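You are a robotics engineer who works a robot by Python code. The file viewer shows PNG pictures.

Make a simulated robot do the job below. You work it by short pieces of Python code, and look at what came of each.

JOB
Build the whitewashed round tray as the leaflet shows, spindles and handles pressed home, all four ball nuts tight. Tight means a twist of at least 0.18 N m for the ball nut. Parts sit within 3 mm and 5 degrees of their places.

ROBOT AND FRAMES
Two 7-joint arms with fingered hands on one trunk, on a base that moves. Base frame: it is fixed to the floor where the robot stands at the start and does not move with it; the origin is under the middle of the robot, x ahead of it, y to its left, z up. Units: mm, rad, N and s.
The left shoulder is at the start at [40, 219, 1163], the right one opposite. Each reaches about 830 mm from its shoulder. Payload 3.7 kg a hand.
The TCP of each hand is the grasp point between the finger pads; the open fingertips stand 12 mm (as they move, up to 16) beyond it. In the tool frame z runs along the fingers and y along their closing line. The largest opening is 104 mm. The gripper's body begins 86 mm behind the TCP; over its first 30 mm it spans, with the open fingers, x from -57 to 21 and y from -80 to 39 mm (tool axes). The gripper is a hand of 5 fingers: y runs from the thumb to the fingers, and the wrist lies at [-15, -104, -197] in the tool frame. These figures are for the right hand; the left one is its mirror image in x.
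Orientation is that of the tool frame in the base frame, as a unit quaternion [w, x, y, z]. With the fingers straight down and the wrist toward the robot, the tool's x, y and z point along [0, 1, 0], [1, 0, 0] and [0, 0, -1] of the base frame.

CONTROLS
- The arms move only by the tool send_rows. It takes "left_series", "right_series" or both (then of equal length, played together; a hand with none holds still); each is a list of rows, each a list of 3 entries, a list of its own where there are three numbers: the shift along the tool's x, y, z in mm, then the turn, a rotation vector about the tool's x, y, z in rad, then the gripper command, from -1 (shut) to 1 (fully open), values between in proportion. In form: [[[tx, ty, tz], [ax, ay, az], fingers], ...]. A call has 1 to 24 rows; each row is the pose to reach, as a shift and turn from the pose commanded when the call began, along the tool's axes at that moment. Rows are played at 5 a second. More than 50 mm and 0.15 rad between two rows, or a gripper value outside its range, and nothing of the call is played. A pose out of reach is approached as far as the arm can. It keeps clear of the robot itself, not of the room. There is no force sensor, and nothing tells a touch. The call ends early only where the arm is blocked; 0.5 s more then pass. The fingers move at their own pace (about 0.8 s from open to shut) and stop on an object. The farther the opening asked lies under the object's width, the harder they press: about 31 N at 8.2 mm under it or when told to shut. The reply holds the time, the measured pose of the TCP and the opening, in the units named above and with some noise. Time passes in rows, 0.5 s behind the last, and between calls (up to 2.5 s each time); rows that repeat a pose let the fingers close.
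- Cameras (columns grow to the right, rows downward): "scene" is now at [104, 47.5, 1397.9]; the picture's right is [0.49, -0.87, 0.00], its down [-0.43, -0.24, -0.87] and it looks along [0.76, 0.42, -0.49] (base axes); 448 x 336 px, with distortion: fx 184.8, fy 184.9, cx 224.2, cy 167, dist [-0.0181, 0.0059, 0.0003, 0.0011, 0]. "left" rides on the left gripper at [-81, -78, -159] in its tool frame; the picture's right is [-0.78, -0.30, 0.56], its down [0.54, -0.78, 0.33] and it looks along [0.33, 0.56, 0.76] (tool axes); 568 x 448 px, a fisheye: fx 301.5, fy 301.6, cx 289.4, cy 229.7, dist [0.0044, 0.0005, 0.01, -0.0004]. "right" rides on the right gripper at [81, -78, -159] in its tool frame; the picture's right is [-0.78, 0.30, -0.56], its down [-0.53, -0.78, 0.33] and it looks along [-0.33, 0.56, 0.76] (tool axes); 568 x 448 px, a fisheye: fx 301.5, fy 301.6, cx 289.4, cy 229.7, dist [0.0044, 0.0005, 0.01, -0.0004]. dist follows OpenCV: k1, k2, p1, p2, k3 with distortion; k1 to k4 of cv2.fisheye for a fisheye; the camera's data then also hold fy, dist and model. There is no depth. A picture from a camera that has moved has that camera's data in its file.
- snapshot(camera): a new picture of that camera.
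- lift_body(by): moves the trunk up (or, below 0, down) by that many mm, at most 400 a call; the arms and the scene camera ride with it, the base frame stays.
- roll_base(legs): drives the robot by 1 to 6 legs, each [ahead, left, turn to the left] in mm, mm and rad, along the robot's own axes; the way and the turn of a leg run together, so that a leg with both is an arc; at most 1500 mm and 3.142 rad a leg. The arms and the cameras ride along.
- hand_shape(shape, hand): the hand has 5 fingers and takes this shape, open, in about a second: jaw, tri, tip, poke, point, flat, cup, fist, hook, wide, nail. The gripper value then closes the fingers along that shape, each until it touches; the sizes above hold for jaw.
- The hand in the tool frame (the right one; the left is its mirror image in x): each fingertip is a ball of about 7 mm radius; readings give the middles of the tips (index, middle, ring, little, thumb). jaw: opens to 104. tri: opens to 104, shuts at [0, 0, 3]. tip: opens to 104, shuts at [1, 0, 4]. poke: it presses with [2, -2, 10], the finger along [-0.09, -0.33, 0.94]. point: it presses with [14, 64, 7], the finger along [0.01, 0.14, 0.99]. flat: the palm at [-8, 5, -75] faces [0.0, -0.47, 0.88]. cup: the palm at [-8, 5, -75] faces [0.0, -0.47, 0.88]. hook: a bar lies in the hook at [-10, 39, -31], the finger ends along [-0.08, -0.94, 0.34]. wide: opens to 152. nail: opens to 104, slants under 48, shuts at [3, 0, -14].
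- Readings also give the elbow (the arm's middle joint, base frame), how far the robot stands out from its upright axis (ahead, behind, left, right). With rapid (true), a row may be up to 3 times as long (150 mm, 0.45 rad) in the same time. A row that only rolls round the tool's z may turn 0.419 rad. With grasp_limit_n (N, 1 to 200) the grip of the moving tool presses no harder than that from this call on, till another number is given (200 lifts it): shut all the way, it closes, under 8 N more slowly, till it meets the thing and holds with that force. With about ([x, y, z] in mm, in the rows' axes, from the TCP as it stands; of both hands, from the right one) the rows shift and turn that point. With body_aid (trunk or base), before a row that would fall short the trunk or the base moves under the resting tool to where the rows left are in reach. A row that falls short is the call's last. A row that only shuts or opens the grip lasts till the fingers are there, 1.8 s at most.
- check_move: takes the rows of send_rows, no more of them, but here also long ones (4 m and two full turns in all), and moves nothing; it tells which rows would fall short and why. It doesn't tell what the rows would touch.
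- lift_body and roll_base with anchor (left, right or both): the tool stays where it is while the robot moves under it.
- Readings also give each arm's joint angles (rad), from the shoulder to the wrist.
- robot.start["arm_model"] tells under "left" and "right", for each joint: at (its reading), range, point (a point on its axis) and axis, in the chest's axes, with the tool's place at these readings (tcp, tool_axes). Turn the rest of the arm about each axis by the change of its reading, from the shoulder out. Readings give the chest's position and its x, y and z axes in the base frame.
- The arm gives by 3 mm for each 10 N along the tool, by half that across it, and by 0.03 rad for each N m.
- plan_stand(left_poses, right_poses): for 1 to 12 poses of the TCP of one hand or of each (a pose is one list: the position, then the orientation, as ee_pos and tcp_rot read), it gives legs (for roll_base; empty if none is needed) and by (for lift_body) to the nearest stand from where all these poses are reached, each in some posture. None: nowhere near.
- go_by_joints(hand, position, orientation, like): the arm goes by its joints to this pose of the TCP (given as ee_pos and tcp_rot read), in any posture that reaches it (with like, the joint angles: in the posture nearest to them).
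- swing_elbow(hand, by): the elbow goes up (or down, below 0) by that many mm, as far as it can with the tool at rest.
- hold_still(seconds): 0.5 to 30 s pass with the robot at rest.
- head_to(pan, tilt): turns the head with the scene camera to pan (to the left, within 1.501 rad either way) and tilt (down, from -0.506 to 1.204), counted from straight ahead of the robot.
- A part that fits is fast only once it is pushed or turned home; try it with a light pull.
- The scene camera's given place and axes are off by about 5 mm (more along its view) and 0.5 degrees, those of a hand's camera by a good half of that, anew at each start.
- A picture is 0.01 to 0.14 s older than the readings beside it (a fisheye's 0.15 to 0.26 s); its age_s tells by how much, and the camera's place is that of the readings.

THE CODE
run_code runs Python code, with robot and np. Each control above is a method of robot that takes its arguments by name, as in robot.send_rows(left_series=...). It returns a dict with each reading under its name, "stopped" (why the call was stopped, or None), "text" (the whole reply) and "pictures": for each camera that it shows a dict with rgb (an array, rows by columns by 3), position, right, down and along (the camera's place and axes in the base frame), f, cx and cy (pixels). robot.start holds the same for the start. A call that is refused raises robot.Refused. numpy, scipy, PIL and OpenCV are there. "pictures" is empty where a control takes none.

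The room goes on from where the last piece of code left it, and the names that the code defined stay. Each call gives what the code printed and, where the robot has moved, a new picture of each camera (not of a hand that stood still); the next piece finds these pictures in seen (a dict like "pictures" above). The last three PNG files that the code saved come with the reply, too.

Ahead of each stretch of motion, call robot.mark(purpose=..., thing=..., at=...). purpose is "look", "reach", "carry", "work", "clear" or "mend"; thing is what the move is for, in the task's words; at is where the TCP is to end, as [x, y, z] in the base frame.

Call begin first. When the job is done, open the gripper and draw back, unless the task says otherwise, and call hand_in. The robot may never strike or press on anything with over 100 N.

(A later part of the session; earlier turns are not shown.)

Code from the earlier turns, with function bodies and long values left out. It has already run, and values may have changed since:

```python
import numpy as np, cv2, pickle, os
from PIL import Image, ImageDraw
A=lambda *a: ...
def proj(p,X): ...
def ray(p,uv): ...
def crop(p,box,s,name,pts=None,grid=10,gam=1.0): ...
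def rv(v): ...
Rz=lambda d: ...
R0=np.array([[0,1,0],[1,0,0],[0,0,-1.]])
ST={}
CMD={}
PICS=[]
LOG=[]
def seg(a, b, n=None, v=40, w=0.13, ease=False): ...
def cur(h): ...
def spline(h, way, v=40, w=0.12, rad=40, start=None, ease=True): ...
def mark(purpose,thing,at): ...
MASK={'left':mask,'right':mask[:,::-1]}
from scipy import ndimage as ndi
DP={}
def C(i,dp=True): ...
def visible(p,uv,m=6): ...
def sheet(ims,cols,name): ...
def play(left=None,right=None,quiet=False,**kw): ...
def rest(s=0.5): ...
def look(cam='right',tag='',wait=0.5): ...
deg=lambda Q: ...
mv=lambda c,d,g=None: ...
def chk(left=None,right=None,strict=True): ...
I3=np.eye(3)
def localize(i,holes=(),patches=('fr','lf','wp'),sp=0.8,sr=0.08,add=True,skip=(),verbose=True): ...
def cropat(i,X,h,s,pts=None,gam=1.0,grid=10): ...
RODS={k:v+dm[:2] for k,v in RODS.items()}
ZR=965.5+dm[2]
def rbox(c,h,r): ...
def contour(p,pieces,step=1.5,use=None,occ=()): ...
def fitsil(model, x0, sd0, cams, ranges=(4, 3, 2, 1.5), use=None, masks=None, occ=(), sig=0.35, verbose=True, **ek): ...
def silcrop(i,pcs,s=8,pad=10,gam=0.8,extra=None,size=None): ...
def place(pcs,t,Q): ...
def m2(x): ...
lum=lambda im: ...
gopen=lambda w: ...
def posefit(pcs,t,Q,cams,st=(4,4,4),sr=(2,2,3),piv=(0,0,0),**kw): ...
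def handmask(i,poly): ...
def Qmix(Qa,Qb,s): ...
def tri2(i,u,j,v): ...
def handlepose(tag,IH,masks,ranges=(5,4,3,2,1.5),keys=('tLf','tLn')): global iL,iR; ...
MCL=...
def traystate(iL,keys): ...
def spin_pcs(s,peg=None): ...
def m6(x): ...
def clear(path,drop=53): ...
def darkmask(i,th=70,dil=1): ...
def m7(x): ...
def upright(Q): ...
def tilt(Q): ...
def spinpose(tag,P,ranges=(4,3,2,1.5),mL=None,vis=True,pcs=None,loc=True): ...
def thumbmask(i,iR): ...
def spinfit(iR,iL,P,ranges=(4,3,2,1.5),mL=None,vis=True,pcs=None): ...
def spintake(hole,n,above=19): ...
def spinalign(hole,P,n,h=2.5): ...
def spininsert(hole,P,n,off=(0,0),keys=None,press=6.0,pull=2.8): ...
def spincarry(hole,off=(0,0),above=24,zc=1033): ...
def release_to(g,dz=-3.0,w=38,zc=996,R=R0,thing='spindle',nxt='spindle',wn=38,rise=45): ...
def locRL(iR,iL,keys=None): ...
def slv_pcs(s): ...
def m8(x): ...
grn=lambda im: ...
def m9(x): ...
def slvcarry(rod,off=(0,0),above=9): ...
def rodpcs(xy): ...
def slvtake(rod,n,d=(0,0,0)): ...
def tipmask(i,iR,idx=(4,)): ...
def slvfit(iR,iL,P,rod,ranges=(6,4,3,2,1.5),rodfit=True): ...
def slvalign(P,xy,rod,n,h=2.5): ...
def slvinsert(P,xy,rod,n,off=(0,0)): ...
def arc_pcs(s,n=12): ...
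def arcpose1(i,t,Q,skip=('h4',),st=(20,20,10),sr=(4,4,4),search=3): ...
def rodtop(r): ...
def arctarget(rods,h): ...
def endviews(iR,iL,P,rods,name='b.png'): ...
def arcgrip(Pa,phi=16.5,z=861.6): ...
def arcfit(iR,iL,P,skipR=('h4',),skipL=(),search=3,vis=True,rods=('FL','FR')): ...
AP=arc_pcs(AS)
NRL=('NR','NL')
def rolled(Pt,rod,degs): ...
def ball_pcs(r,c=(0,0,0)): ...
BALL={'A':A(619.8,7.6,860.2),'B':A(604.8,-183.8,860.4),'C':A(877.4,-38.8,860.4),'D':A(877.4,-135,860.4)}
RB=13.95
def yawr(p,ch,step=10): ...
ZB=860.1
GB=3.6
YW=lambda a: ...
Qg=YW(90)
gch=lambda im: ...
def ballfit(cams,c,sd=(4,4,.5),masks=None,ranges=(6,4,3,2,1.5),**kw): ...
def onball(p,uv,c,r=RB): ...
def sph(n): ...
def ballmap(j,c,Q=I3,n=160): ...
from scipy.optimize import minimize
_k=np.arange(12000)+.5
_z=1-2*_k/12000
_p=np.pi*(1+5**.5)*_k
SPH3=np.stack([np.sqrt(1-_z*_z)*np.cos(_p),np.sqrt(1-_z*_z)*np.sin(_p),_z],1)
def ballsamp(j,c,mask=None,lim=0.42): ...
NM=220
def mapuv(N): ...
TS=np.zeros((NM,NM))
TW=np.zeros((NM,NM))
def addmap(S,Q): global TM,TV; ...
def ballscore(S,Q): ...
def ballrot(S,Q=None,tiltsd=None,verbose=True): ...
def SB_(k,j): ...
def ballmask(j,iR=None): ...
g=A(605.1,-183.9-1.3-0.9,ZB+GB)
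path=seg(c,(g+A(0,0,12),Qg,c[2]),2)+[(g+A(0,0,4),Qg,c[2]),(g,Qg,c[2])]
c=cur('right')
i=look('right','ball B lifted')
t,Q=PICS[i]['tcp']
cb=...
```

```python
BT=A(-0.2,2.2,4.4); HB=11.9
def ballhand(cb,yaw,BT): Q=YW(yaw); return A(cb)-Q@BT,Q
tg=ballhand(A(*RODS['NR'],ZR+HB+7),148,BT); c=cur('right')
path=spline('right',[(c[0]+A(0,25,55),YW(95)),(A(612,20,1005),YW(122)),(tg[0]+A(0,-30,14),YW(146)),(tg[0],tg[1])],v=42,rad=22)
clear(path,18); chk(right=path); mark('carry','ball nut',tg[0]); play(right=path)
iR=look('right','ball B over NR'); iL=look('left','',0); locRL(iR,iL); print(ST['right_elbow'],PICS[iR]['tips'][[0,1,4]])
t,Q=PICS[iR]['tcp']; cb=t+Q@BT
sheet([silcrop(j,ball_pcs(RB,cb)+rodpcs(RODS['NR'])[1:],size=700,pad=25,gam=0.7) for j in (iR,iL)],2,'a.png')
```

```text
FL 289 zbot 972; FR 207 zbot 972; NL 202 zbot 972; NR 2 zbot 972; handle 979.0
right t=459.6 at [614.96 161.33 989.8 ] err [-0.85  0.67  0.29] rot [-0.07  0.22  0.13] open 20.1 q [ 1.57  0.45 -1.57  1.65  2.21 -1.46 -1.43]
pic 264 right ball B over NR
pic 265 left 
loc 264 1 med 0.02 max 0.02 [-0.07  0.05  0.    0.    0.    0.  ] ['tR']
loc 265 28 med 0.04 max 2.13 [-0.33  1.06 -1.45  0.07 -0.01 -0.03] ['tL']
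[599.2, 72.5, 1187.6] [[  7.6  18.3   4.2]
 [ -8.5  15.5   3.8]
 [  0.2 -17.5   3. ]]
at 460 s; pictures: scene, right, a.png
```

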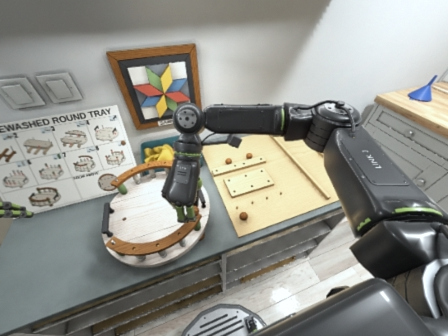

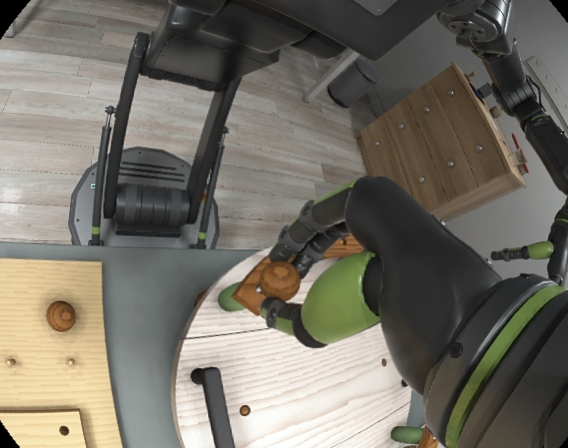

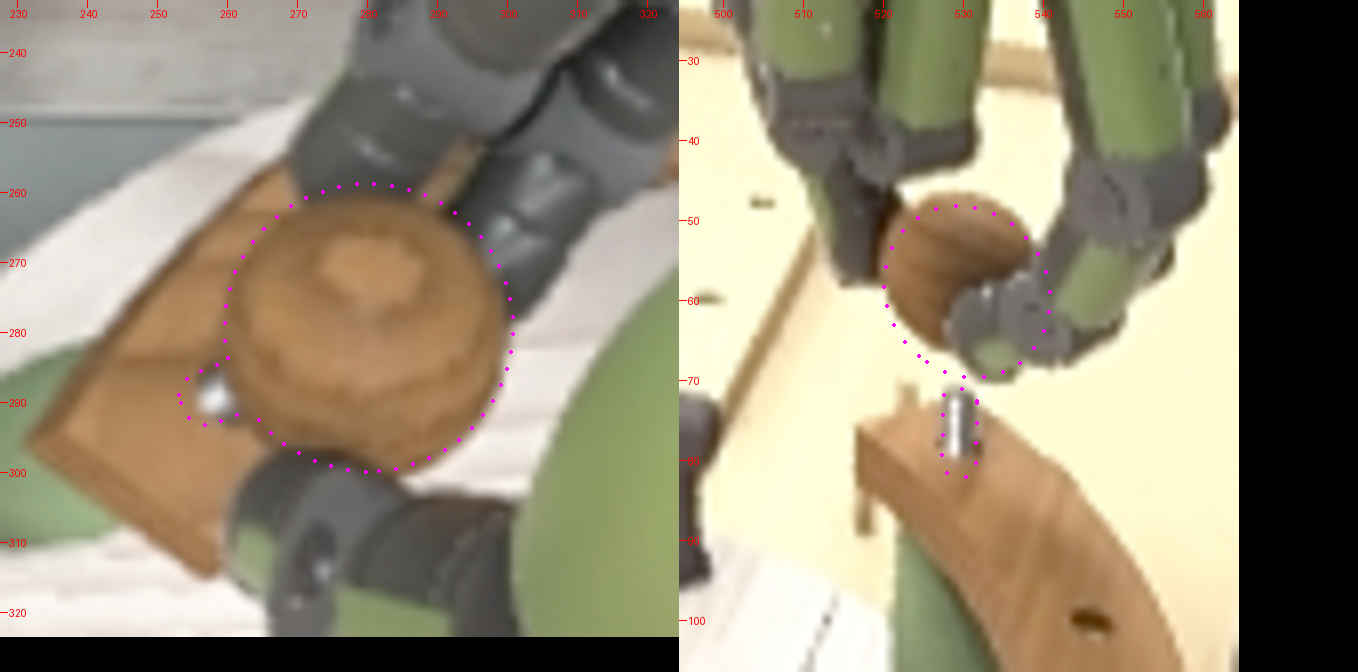

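```python
def graymask(j,dil=1):
    a=cv2.GaussianBlur(PICS[j]['rgb'],(0,0),0.6).astype(float); m=((a[...,0]<1.1*a[...,1]+2)&(a.max(2)<150))|((a[...,1]>a[...,0]+2)&(a[...,1]>a[...,2]+20)&(a.max(2)<200))
    return cv2.dilate(cv2.morphologyEx(m.astype(np.uint8),cv2.MORPH_OPEN,np.ones((3,3),np.uint8)),np.ones((2*dil+1,2*dil+1),np.uint8))
# static pose of both rails from the left camera and the last right pictures
ARCN=posefit(AP,*arctarget(NRL,-21.8),[C(261),C(258)],st=(1,1,.3),sr=(.1,.1,.6),masks=[None,tipmask(258,258,(4,))|MCL],ranges=(2,1.5),minG=5); print(ARCN[0],deg(ARCN[1]@Rz(180)))
ARCF=posefit(AP,*arctarget(('FL','FR'),-21.8),[C(261),C(242),C(239)],st=(1,1,.3),sr=(.1,.1,.6),masks=[None,None,tipmask(239,239,(4,))|MCL],ranges=(2,1.5),minG=5); print(ARCF[0],deg(ARCF[1]))
def locarc(iR,cb,sp=1.0):
    # refine the right camera's place on the rails' outlines
    pcs=place(AP,*ARCN)+place(AP,*ARCF); p=C(iR); pcs=[v for v in pcs if visible(p,proj(p,v.mean(0)),10) and (v.mean(0)-p['position'])@p['along']>30]
    m=graymask(iR,2)|MASK['right']
    x,sd=fitsil(lambda x:place(pcs,x,I3),np.zeros(3),[sp,sp,.5],[p],ranges=(3,2,1.5),masks=[m],occ=ball_pcs(RB+1,cb),minG=5,verbose=False)
    DP[iR]=DP.get(iR,np.zeros(6))-np.r_[x,0,0,0]; print('locarc',-x,sd)
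locarc(iR,cb)
def nutfit(iR,iL,cb,rod,Qb=None,vis=True,ranges=(5,4,3,2,1.5),sd=(3,3,3)):
    mk=[graymask(iR,0)*0|tipmask(iR,iR,(4,)),graymask(iL,1)]
    cb=ballfit([C(iR),C(iL)],cb,sd=sd,masks=mk,ranges=ranges)
    Qb,y=ballrot(ballsamp(iR,cb),Qb,tiltsd=8)
    t,Q=PICS[iR]['tcp']; bt=Q.T@(cb-t-DP.get(iR,np.zeros(6))[:3]); print('centre',cb,'err',cb-A(*RODS[rod],ZR+HB),'in tool',bt)
    if vis: sheet([silcrop(j,ball_pcs(RB,cb)+rodpcs(RODS[rod])[1:],size=700,pad=22,gam=0.7,extra=contour(C(j),place(AP,*(ARCN if rod[0]=='N' else ARCF)),step=4)[:,4:6]) for j in (iR,iL)],2,'a.png')
    return cb,Qb,y,bt
cb,Qb,yb,bt=nutfit(iR,iL,cb+A(0,0,2),'NR',Rz(167.5+58))
```

```text
fit [ 0.06  0.31 -0.56 -0.06  0.08 -0.35] sd [0.05 0.14 0.09 0.06 0.09 0.06] n [307, 325] med 0.21
[573.59 262.84 955.75] [-0.06  0.08 -0.39]
fit [ 0.04  1.1   0.68  0.01 -0.05 -0.36] sd [0.05 0.06 0.08 0.05 0.08 0.03] n [226, 226, 439] med 0.21
[863.94 263.03 956.99] [ 0.01 -0.05 -0.36]
locarc [-0.52 -1.05 -0.2 ] [0.13 0.26 0.48]
fit [614.2  159.4  986.61] sd [0.11 0.15 0.19] n [63, 30] med 0.29
ball yaw -135.1 tilt [ 1.13 -1.39] score 0.78 n 2904
centre [614.2  159.4  986.61] err [ 0.15 -2.6   8.51] in tool [ 0.68 -0.32  2.99]
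at 460 s; pictures: a.png
```

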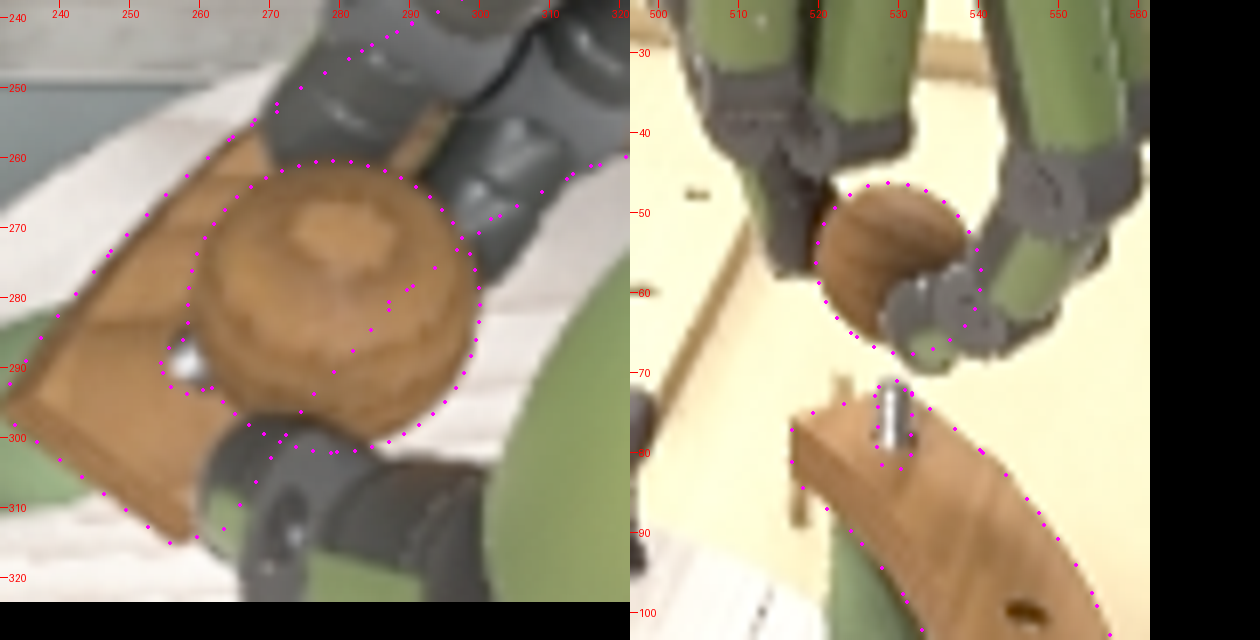

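```python
mk=[tipmask(iR,iR,(4,)),graymask(iL,1)]
x,sd=fitsil(lambda x:ball_pcs(x[3],x[:3]),np.r_[cb,13.7],[2,2,2,1],[C(iR),C(iL)],ranges=(2,1.5),masks=mk,minG=6)
RB=13.7; cb=x[:3]
c=cur('right'); d=A(*RODS['NR'],ZR+HB+2)-cb; tg=mv(c,d)
mark('carry','ball nut',tg[0]); play(right=seg(c,tg,2))
def nutlook(tag,cb,rod,Qb,**kw):
    iR=look('right',tag); iL=look('left','',0); localize(iL,['tL'],patches=('lf','wp'),add=False,verbose=False); localize(iR,['tL','tR'],patches=('lf',),add=False,verbose=False); locarc(iR,cb)
    print(PICS[iR]['tips'][[0,1,4]].tolist(),ST['right_opening'])
    return (iR,iL)+nutfit(iR,iL,cb,rod,Qb,**kw)
iR,iL,cb,Qb,yb,bt=nutlook('ball B at NR',cb+d,'NR',Qb,ranges=(3,2,1.5))
```

```text
fit [614.12 159.34 986.87  13.76] sd [0.1  0.15 0.19 0.06] n [60, 30] med 0.21
right t=461.0 at [615.   164.21 982.7 ] err [-0.75  0.89 -0.05] rot [-0.07  0.22  0.13] open 20.1 q [ 1.55  0.44 -1.57  1.64  2.2  -1.45 -1.43]
pic 266 right ball B at NR
pic 267 left 
locarc [-0.49 -1.22 -0.2 ] [0.13 0.25 0.48]
[[7.6, 18.3, 4.2], [-8.5, 15.5, 3.8], [0.2, -17.5, 3.0]] 20.1
fit [614.65 162.31 979.6 ] sd [0.1  0.16 0.19] n [57, 29] med 0.19
ball yaw -134.9 tilt [ 1.7  -0.65] score 0.77 n 2928
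centre [614.65 162.31 979.6 ] err [0.6  0.31 1.49] in tool [ 0.88 -0.55  3.03]
at 461 s; pictures: scene, right, a.png
```

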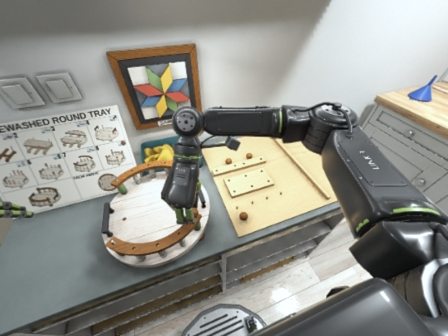

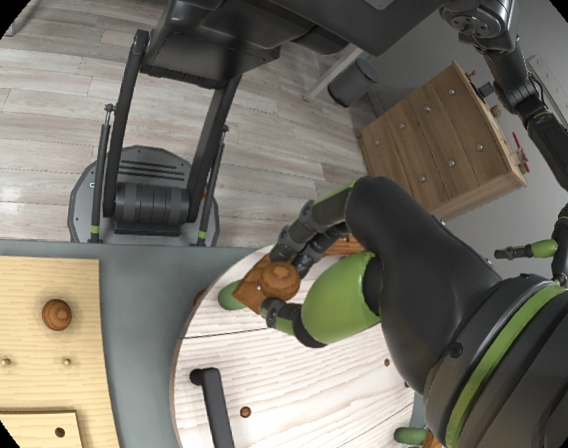

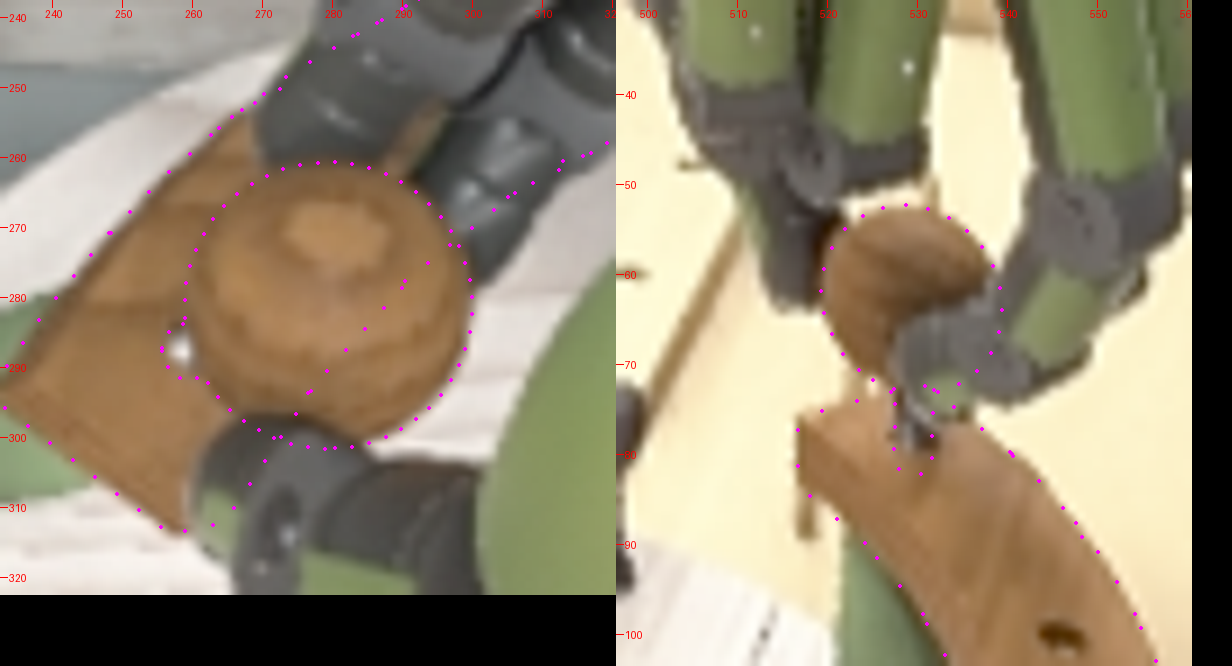

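```python
c=cur('right'); t1=mv(c,(-0.5,-0.2,-1.5)); mark('work','ball nut',t1[0]+A(0,0,-4))
play(right=[t1,mv(t1,(0,0,-2)),mv(t1,(0,0,-4))])
iR,iL,cb,Qb,yb,bt=nutlook('ball B on NR',cb+A(-.5,-.2,-4),'NR',Qb,ranges=(4,3,2,1.5))
```

```text
right t=462.4 at [615.11 163.95 976.5 ] err [-0.13  0.83 -0.75] rot [-0.18  0.18  0.13] open 20.1 q [ 1.54  0.44 -1.58  1.64  2.19 -1.45 -1.44]
pic 268 right ball B on NR
pic 269 left 
locarc [-0.58 -1.32 -0.16] [0.15 0.27 0.49]
[[7.6, 18.3, 4.2], [-8.5, 15.5, 3.8], [0.2, -17.5, 3.0]] 20.1
fit [614.82 161.88 974.42] sd [0.11 0.17 0.2 ] n [55, 29] med 0.25
ball yaw -135.8 tilt [-0.14  0.8 ] score 0.75 n 2933
centre [614.82 161.88 974.42] err [ 0.77 -0.12 -3.68] in tool [ 0.69 -0.26  1.96]
at 463 s; pictures: scene, right, a.png
```

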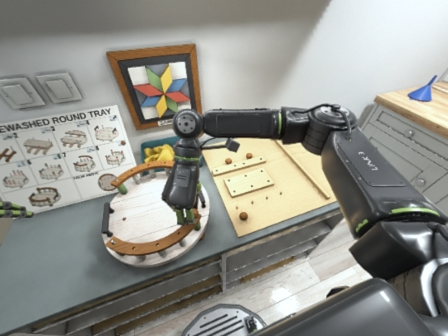

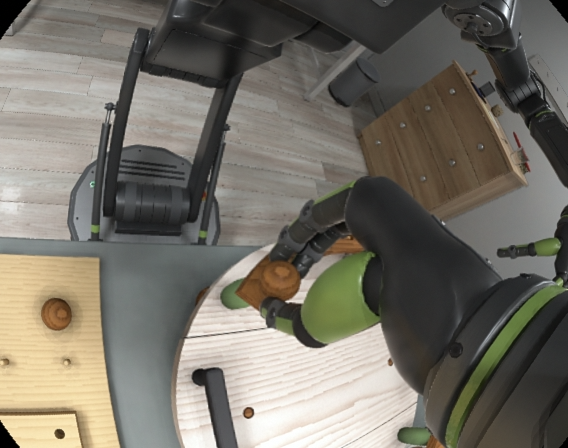

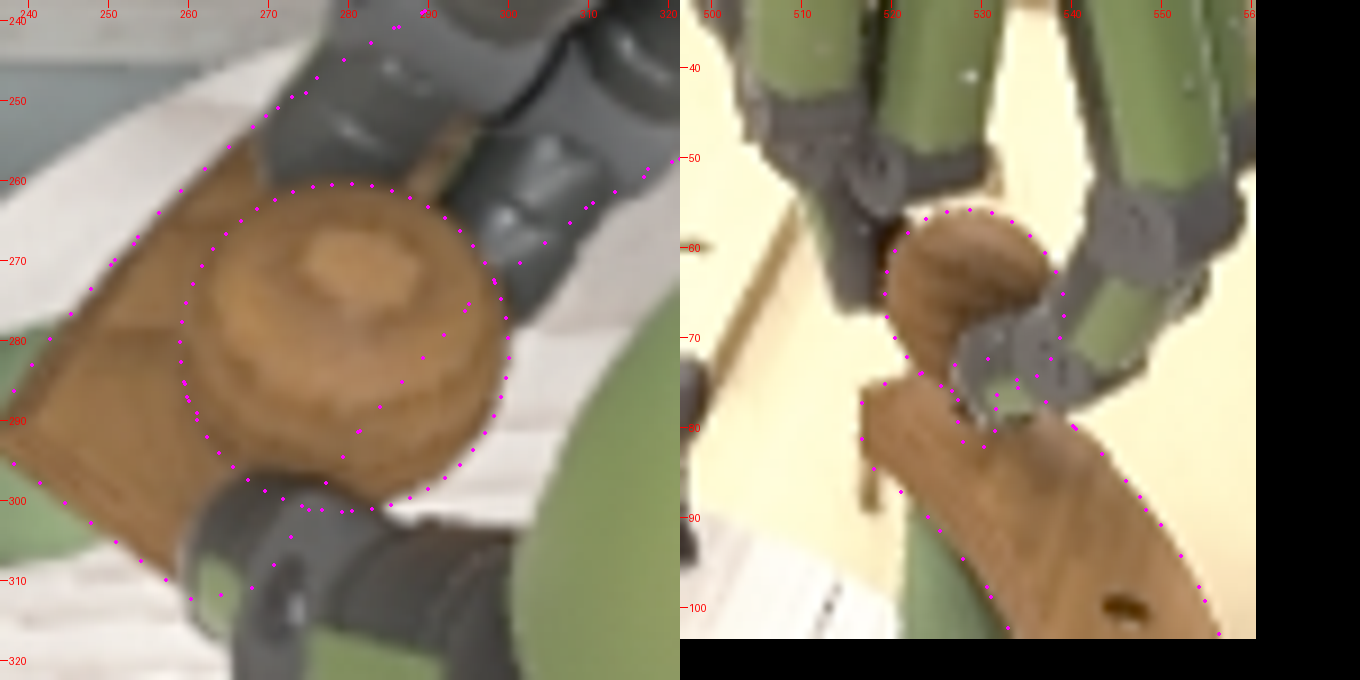

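```python
c=cur('right'); mark('work','ball nut',c[0]+A(0,0,-3))
play(right=[mv(c,(-0.3,0,-1.5)),mv(c,(-0.4,0,-3))])
iR,iL,cb,Qb,yb,bt=nutlook('ball B on NR',cb+A(-.3,0,-1.5),'NR',Qb,ranges=(4,3,2,1.5))
```

```text
right t=463.7 at [615.51 163.05 973.3 ] err [ 0.67 -0.08 -0.95] rot [-0.07  0.22  0.13] open 20.9 q [ 1.54  0.44 -1.58  1.64  2.18 -1.45 -1.44]
pic 270 right ball B on NR
pic 271 left 
locarc [-0.31 -1.22 -0.19] [0.16 0.29 0.48]
[[7.6, 18.3, 4.2], [-8.2, 14.9, 3.0], [-0.5, -18.9, 2.9]] 20.9
fit [614.45 160.61 971.87] sd [0.11 0.18 0.23] n [58, 27] med 0.23
ball yaw -135.9 tilt [ 0.34 -0.16] score 0.76 n 2939
centre [614.45 160.61 971.87] err [ 0.4  -1.39 -6.24] in tool [ 1.49 -0.06  1.38]
at 464 s; pictures: scene, right, a.png
```

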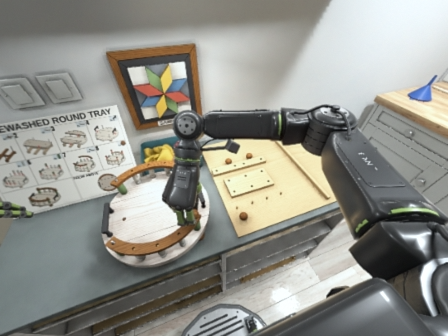

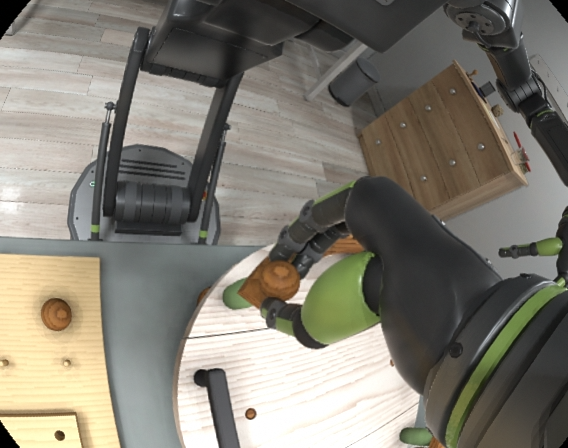

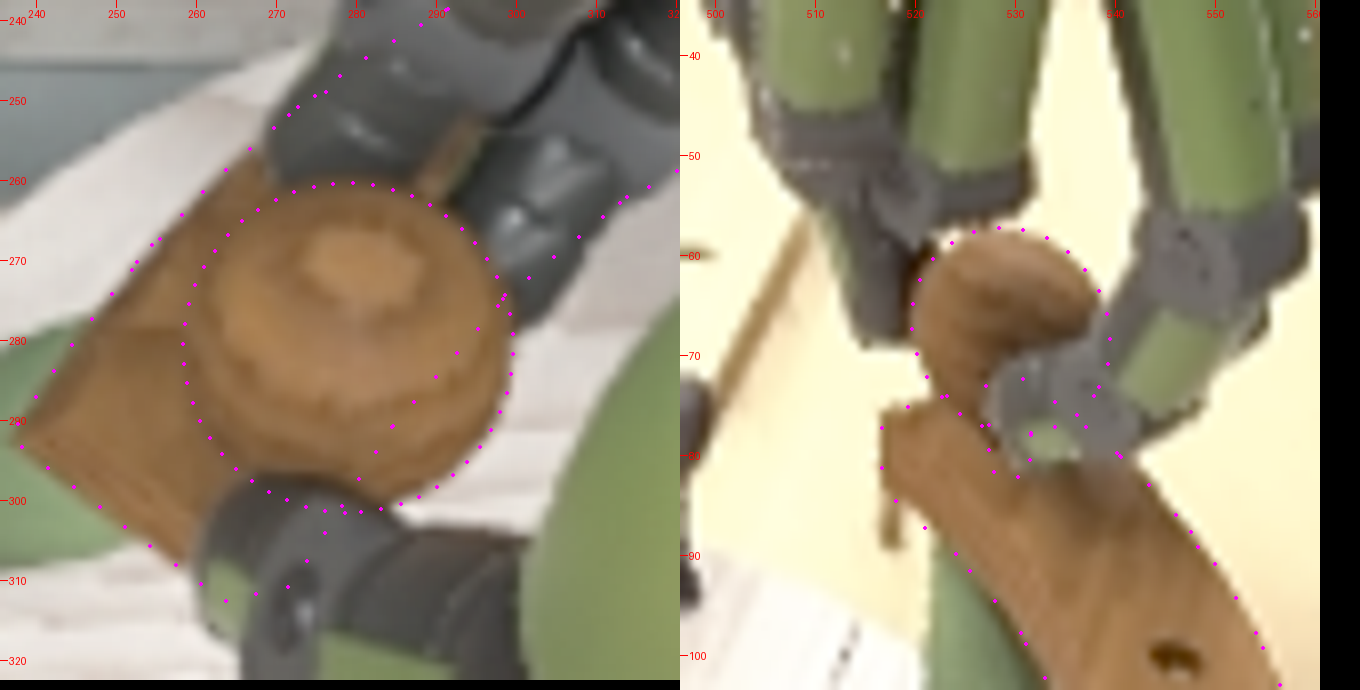

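```python
c=cur('right'); mark('work','ball nut',c[0]+A(0,0,-2.5))
play(right=[mv(c,(0,0.3,-1.2)),mv(c,(0,0.4,-2.5))])
iR,iL,cb,Qb,yb,bt=nutlook('ball B on NR',cb+A(0,0.4,-1.2),'NR',Qb,ranges=(4,3,2,1.5))
```

```text
right t=464.8 at [615.36 163.21 972.8 ] err [ 0.52 -0.31  1.05] rot [0.07 0.15 0.13] open 20.8 q [ 1.54  0.44 -1.58  1.64  2.18 -1.44 -1.44]
pic 272 right ball B on NR
pic 273 left 
locarc [-0.17 -1.2  -0.21] [0.17 0.29 0.46]
[[8.0, 17.5, 4.0], [-8.2, 14.9, 3.0], [-0.5, -18.9, 2.9]] 20.1
fit [614.43 160.92 971.86] sd [0.1  0.16 0.19] n [63, 29] med 0.22
ball yaw -135.8 tilt [1.07 0.33] score 0.77 n 2951
centre [614.43 160.92 971.86] err [ 0.38 -1.08 -6.25] in tool [ 0.94 -0.86  0.55]
at 465 s; pictures: scene, a.png
```

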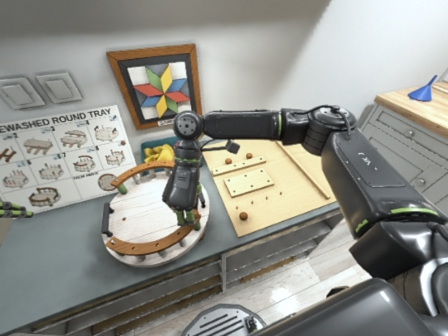

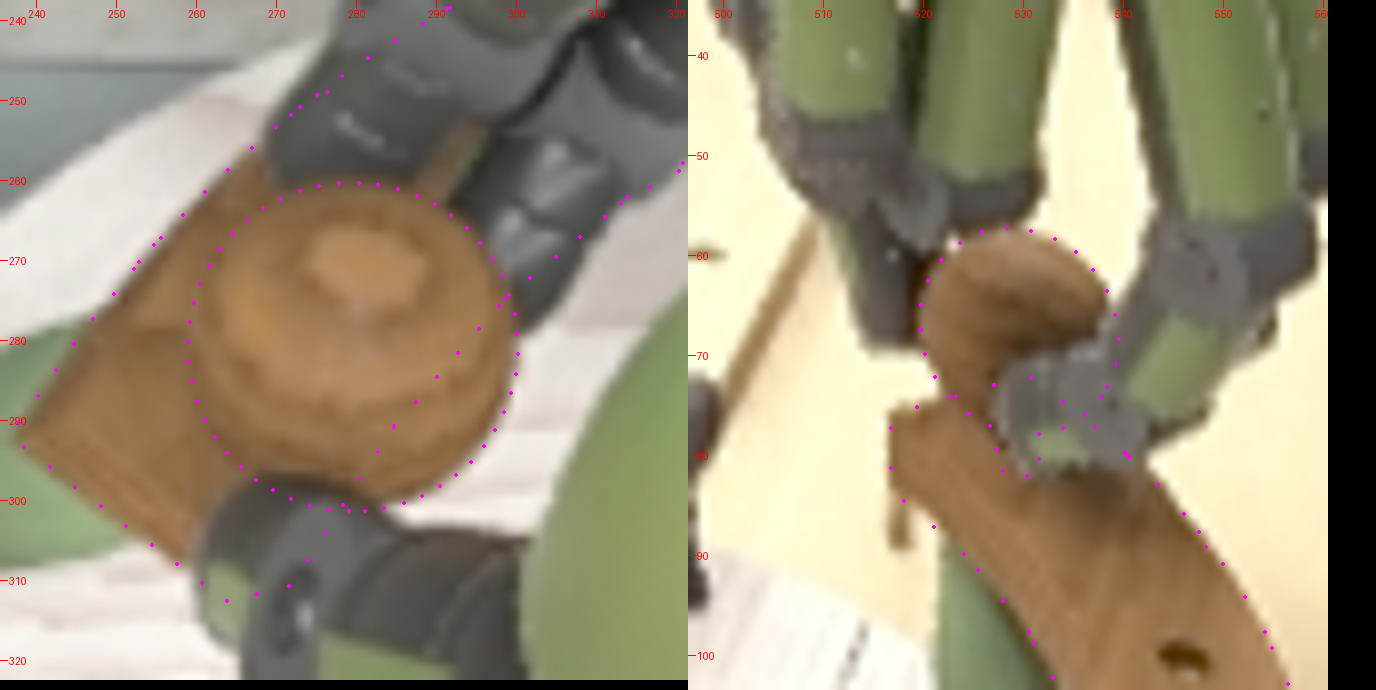

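```python
def yawof(Q): R=Q@R0.T; return np.degrees(np.arctan2(R[1,0],R[0,0]))
def stroke(ax,y0,y1,z0,z1,bt0,bt1,g=-1.0,w=0.21,ease=True):
    n=int(np.ceil(abs(np.radians(y1-y0))/w))+(1 if ease else 0); wt=np.ones(n)
    if ease: wt[[0,-1]]=.5
    o=[]
    for s in np.cumsum(wt)/wt.sum():
        Q=YW(y0+(y1-y0)*s); b=A(bt0)*(1-s)+A(bt1)*s; o.append((A(ax[0],ax[1],z0+(z1-z0)*s)-Q@A(b[0],b[1],0),Q,g))
    return o
c=cur('right'); AX=A(614.3,161.3); b0=(c[1].T@(A(*AX,0)-c[0]*A(1,1,0)))[:2]; print(b0,c[0],yawof(c[1]))
path=stroke(AX,148,34,c[0][2],c[0][2]-0.3,b0,(1.5,-0.4)); full=path+stroke(AX,34,-80,c[0][2]-.3,c[0][2]-0.6,(1.5,-.4),(1.2,-.3))
chk(right=full); mark('work','ball nut',path[-1][0]); play(right=path)
iR,iL,cb,Qb,yb,bt=nutlook('B stroke 1a',A(614.3,161.3,971.5),'NR',Rz(-114)@Qb,ranges=(4,3,2,1.5))
```

```text
[ 2.17 -0.72] [614.84 163.53 971.75] 148.0
right t=467.9 at [616.37 158.86 972.1 ] err [ 0.9  -1.42  0.65] rot [0.05 0.25 0.09] open 19.6 q [ 1.71  0.64 -1.77  2.35  0.95 -1.16  1.29]
pic 274 right B stroke 1a
pic 275 left 
locarc [-0.48 -0.88  0.73] [0.05 0.09 0.1 ]
[[8.6, 16.3, 3.9], [-8.8, 14.5, 3.9], [-0.1, -18.7, 3.0]] 19.5
fit [613.25 160.85 973.38] sd [0.18 0.08 0.25] n [68, 36] med 0.25
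ball yaw 124.3 tilt [ 1.33 -1.27] score 0.78 n 2928
centre [613.25 160.85 973.38] err [-0.8  -1.15 -4.73] in tool [ 3.32 -0.7  -1.09]
at 468 s; pictures: scene, right, a.png
```

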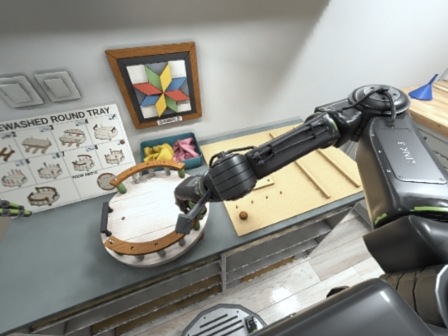

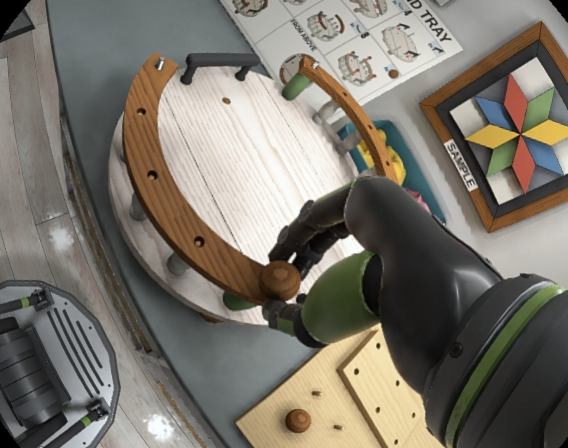

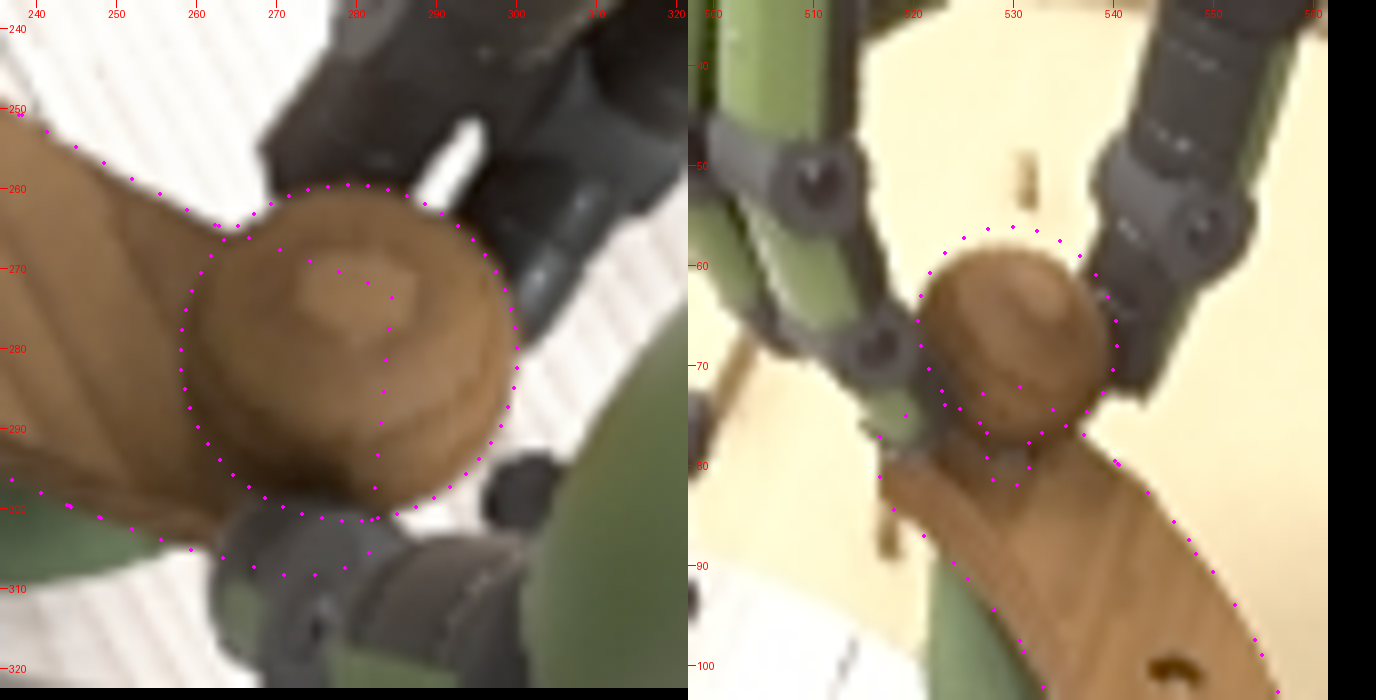

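```python
def nutz(iL,rod,z0=971,xy=None,verbose=True):
    xy=RODS[rod] if xy is None else xy; p=C(iL); v=np.r_[xy,0]-p['position']*A(1,1,0); v/=np.linalg.norm(v); s=A(-v[1],v[0],0)
    m=graymask(iL,1); u=proj(p,A(*xy,z0)); up=proj(p,A(*xy,z0+10))-u; up/=np.linalg.norm(up); yy,xx=np.mgrid[:448,:568]; m=m|(((xx-u[0])*up[0]+(yy-u[1])*up[1])<0).astype(np.uint8)
    x,sd=fitsil(lambda x:ball_pcs(RB,A(*xy,x[0])+s*x[1]),[z0,0],[3,1.5],[p],ranges=(3,2,1.5),masks=[m],feat=gch,pol=1,minG=4,verbose=False)
    if verbose: print('pic',iL,'nut z %.2f side %.2f'%tuple(x),sd)
    return x[0]
for j in (269,271,273,275): nutz(j,'NR',972)
sheet([cropat(j,A(*RODS['NR'],966),(20,20),10,gam=0.8) for j in (271,273,275)],3,'a.png')
```

```text
pic 269 nut z 974.21 side -0.42 [0.32 0.48]
pic 271 nut z 972.09 side 0.67 [0.6  0.65]
pic 273 nut z 972.24 side 0.80 [0.71 0.62]
pic 275 nut z 970.97 side -0.31 [0.3  0.35]
at 468 s; pictures: a.png
```

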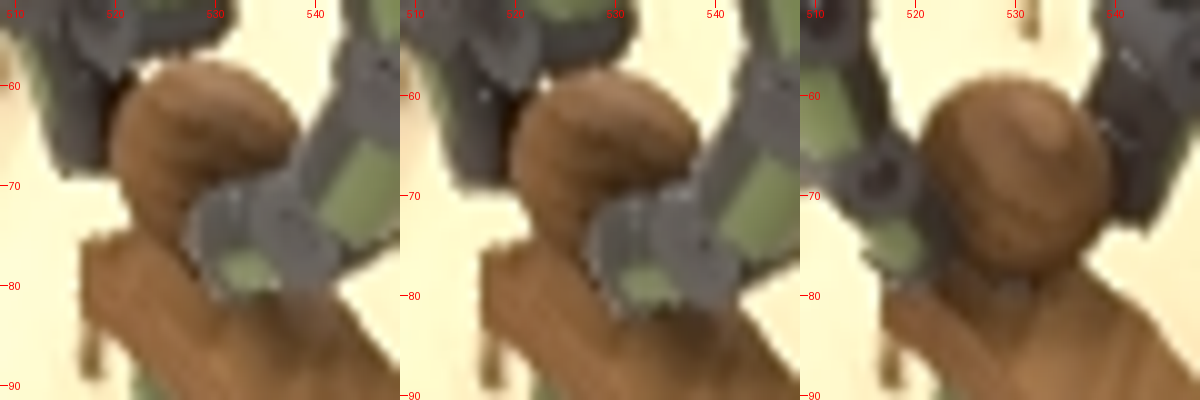

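```python
c=cur('right'); path=stroke(AX,34,-80,c[0][2],c[0][2]-0.3,(1.5,-.4),(1.5,-.4)); chk(right=path); mark('work','ball nut',path[-1][0]); play(right=path)
def nutstate(tag,rod,Qg,z0=970,vis=True,wait=0.5):
    iR=look('right',tag,wait); iL=look('left','',0); localize(iL,['tL'],patches=('lf','wp'),add=False,verbose=False); localize(iR,['tL','tR'],patches=('lf',),add=False,verbose=False)
    cb=A(*RODS[rod],z0); locarc(iR,cb); z=nutz(iL,rod,z0)
    cb=ballfit([C(iR)],cb,sd=(2,2,.3),masks=[tipmask(iR,iR,(4,))],ranges=(4,3,2,1.5),verbose=False); t,Q=PICS[iR]['tcp']
    S=ballsamp(iR,cb); Qb,y=ballrot(S,Qg,tiltsd=2); print('centre',cb,'tool',Q.T@(cb-t-DP[iR][:3]),'hand yaw %.2f cmd %.2f'%(yawof(rv(np.radians(DP[iR][3:]))@Q),yawof(CMD['right'][1])),PICS[iR]['tips'][[0,1,4]].tolist(),PICS[iR]['open'])
    if vis: sheet([silcrop(iR,ball_pcs(RB,cb),size=560,pad=22,gam=0.7),silcrop(iL,ball_pcs(RB,A(*RODS[rod],z)),size=560,pad=14,gam=0.8)],2,'a.png')
    return iR,iL,z,Qb,y
iR,iL,z,Qb,yb=nutstate('B stroke 1b','NR',None)
```

```text
right t=471.0 at [612.2  161.11 968.5 ] err [-0.69  0.46 -2.65] rot [-0.01 -0.11  0.1 ] open 19.8 q [ 2.12 -0.11 -2.13  1.82  1.97 -1.55  3.02]
pic 276 right B stroke 1b
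pic 277 left 
locarc [ 0.47 -1.05  0.22] [0.07 0.21 0.14]
pic 277 nut z 971.26 side 1.37 [1.56 0.52]
ball yaw 7.6 tilt [-2.68  0.23] score 0.77 n 2940
centre [614.38 158.99 970.17] tool [ 2.51  1.25 -1.47] hand yaw -79.91 cmd -80.00 [[6.8, 18.5, 3.5], [-9.3, 14.3, 3.8], [0.2, -17.3, 3.3]] 19.5
at 471 s; pictures: scene, right, a.png
```

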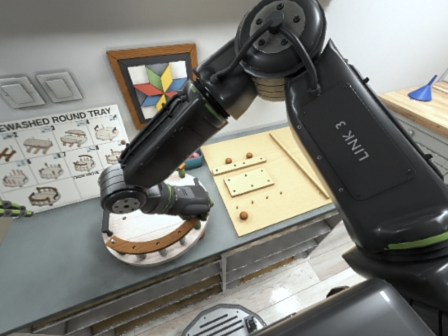

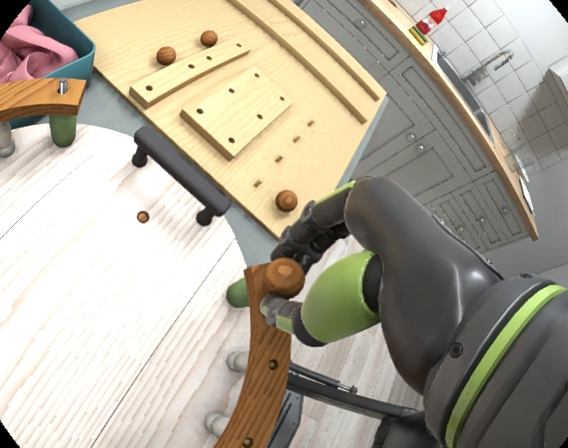

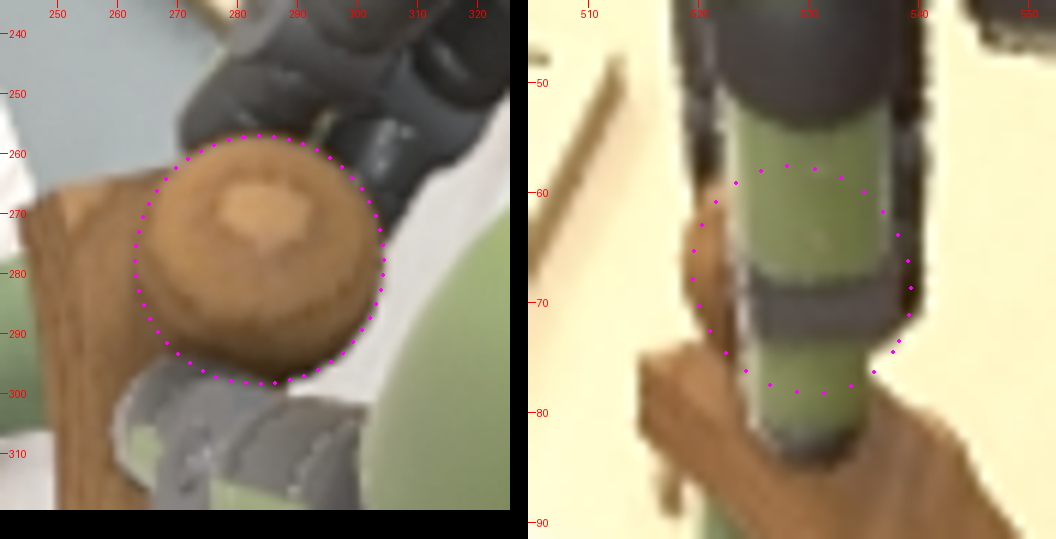

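```python
def traypose(iL,iR=None,verbose=True):
    # rigid shift and turn of both rails since they were laid
    base=place(AP,*ARCN0)+place(AP,*ARCF0); cen=A(718.6,262,956)
    m=lambda x:[(v-cen)@Rz(x[2]).T+cen+A(x[0],x[1],0) for v in base]
    x,sd=fitsil(m,TRAY,[3,3,1.5],[C(iL)],ranges=(4,3,2,1.5),masks=[graymask(iL,2)],minG=5,verbose=False)
    if verbose: print('tray',x,sd)
    return x
ARCN0=ARCN; ARCF0=ARCF; RODS0={k:v.copy() for k,v in RODS.items()}; TRAY=np.zeros(3)
for j in (261,265,273,275,277):
    localize(j,[],patches=('lf','wp'),add=False,verbose=False); print(j,end=' '); traypose(j)
sheet([crop(PICS[j],(300,40,568,240),3,None,grid=0) for j in (273,277)],2,'a.png')
print(LOG[-12]['text'][-900:])
```

```text
261 tray [-0.34 -0.16 -0.03] [0.06 0.12 0.06]
265 tray [-0.25 -0.52 -0.05] [0.07 0.12 0.06]
273 tray [-0.28 -0.44 -0.07] [0.07 0.12 0.06]
275 tray [-0.57  0.33 -0.2 ] [0.07 0.12 0.06]
277 tray [0.81 0.13 0.33] [0.06 0.13 0.06]
[[-6.6, 57.8, 3.1], [11.1, 58.7, 3.6], [27.8, 59.8, 0.2], [42.7, 56.4, -19.5], [0.2, -59.2, 2.3]]
left_joint angles: [-0.777, 1.433, 0.859, 1.941, 1.941, -0.941, -0.316]
left_elbow: [2.4, 778.9, 1157.7]
right_ee_pos: [516.0, 372.9, 972.8]
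right_tcp_rot: [-0.001, -0.637, 0.771, 0.001]
right_opening: 20.8
right_shape: tri
right_fingertips: [[7.6, 18.3, 4.2], [-8.2, 14.9, 3.0], [-24.7, -4.5, -66.2], [-36.6, -4.8, -70.5], [-0.5, -18.9, 2.9]]
right_joint angles: [1.536, 0.44, -1.58, 1.641, 2.18, -1.443, -1.438]
right_elbow: [597.8, 75.1, 1177.5]
right joints allow a turn about the tool's z of: [3.84, -2.094]
trunk travel left (down, up): [-423.0, 48.0]
robot x, y, heading: [166.9, 270.4, 0.364]
stands out: [522.0, 326.0, 598.0, 396.0]
chest position: [166.7, 271.3, 1188.1]
chest axes: [[0.9353, 0.3539, -0.0013], [-0.3539, 0.9353, -0.001], [0.0008, 0.0014, 1.0]]
head pan, tilt: [-0.351, 0.799]
at 471 s; pictures: a.png
```

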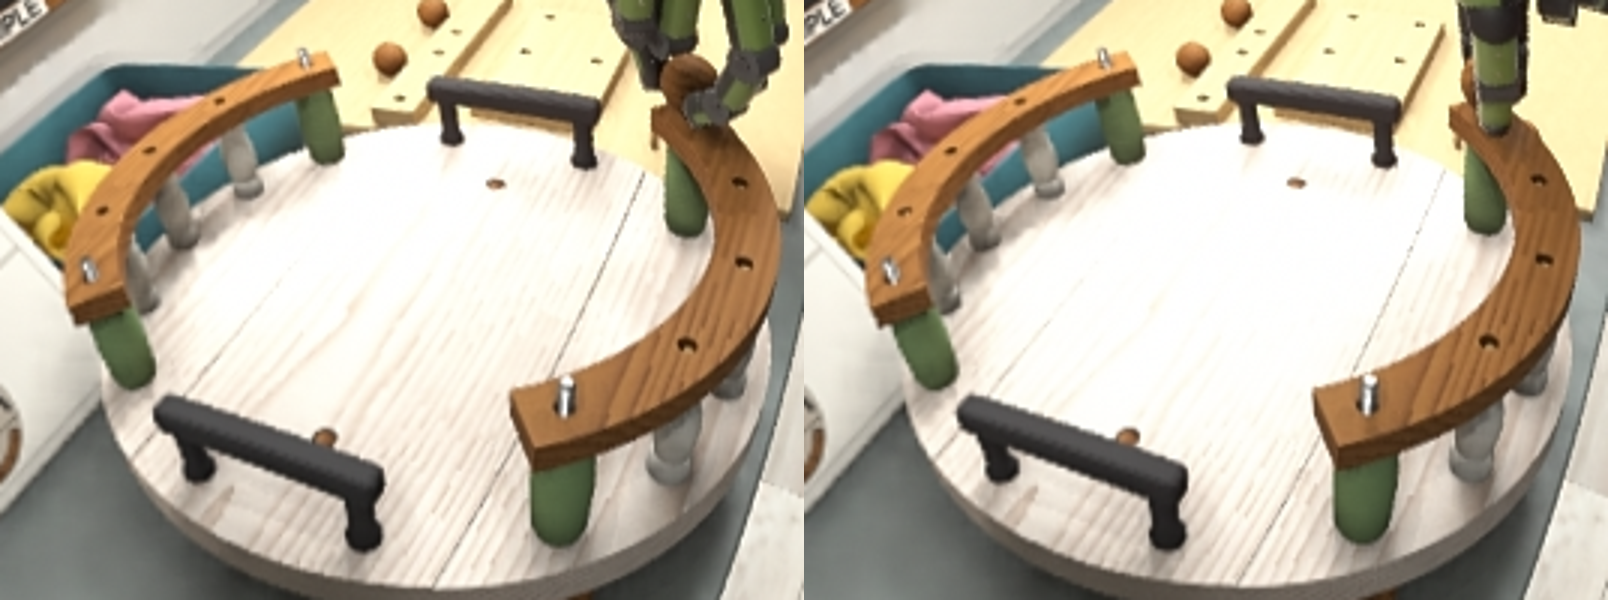

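```python
def settray(x):
    global TRAY,ARCN,ARCF
    TRAY=A(x); cen=A(718.6,262,956); R=Rz(x[2]); f=lambda p:R@(p-cen)+cen+A(x[0],x[1],0)
    ARCN=(f(ARCN0[0]),R@ARCN0[1]); ARCF=(f(ARCF0[0]),R@ARCF0[1])
    for k in RODS: RODS[k]=f(A(*RODS0[k],956))[:2]
T0=A(-0.3,-0.35,-0.04)
def nutstate(tag,rod,Qg,z0=970,vis=True,wait=0.5):
    iR=look('right',tag,wait); iL=look('left','',0); localize(iL,[],patches=('lf','wp'),add=False,verbose=False); settray(traypose(iL)-T0); localize(iR,[],patches=('lf',),add=False,verbose=False)
    cb=A(*RODS[rod],z0); locarc(iR,cb); z=nutz(iL,rod,z0)
    cb=ballfit([C(iR)],cb,sd=(2,2,.3),masks=[tipmask(iR,iR,(4,))],ranges=(4,3,2,1.5),verbose=False); t,Q=PICS[iR]['tcp']
    S=ballsamp(iR,cb); Qb,y=ballrot(S,Qg,tiltsd=2); print('rod',RODS[rod],'centre',cb,'tool',Q.T@(cb-t-DP[iR][:3]),'hand yaw %.2f cmd %.2f'%(yawof(rv(np.radians(DP[iR][3:]))@Q),yawof(CMD['right'][1])),PICS[iR]['tips'][[0,1,4]].tolist(),PICS[iR]['open'])
    if vis: sheet([silcrop(iR,ball_pcs(RB,cb),size=560,pad=22,gam=0.7),silcrop(iL,ball_pcs(RB,A(*RODS[rod],z)),size=560,pad=14,gam=0.8)],2,'a.png')
    return iR,iL,z,Qb,y
c=cur('right'); OP=gopen(44); AX=A(615.0,161.2)
path=[(c[0],c[1],OP)]; mark('work','ball nut',A(*AX,974)); play(right=path,quiet=True)
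path=stroke(AX,-80,30,c[0][2]+1.5,974.5,(1.5,-.4),(0.5,0),g=OP,w=0.36); chk(right=path); play(right=path)
iR,iL,z,Qb,yb=nutstate('B free 1','NR',Qb)
```

```text
right t=474.9 at [616.81 161.69 973.7 ] err [ 1.56  0.93 -0.8 ] rot [0.   0.   0.21] open 44.3 q [ 2.06  0.49 -2.13  2.36  0.92 -0.94  1.62]
pic 278 right B free 1
pic 279 left 
tray [0.76 0.04 0.3 ] [0.06 0.13 0.06]
locarc [-1.47 -0.79  1.17] [0.05 0.08 0.1 ]
pic 279 nut z 971.35 side -0.18 [0.27 0.24]
ball yaw 5.1 tilt [-0.62 -0.01] score 0.86 n 2944
rod [615.71 161.76] centre [616.45 159.49 970.37] tool [-1.52  0.27  5.16] hand yaw 30.02 cmd 30.00 [[8.3, 29.0, 4.7], [-8.4, 29.5, 4.0], [-0.1, -30.3, 3.4]] 44.3
at 475 s; pictures: scene, right, a.png
```

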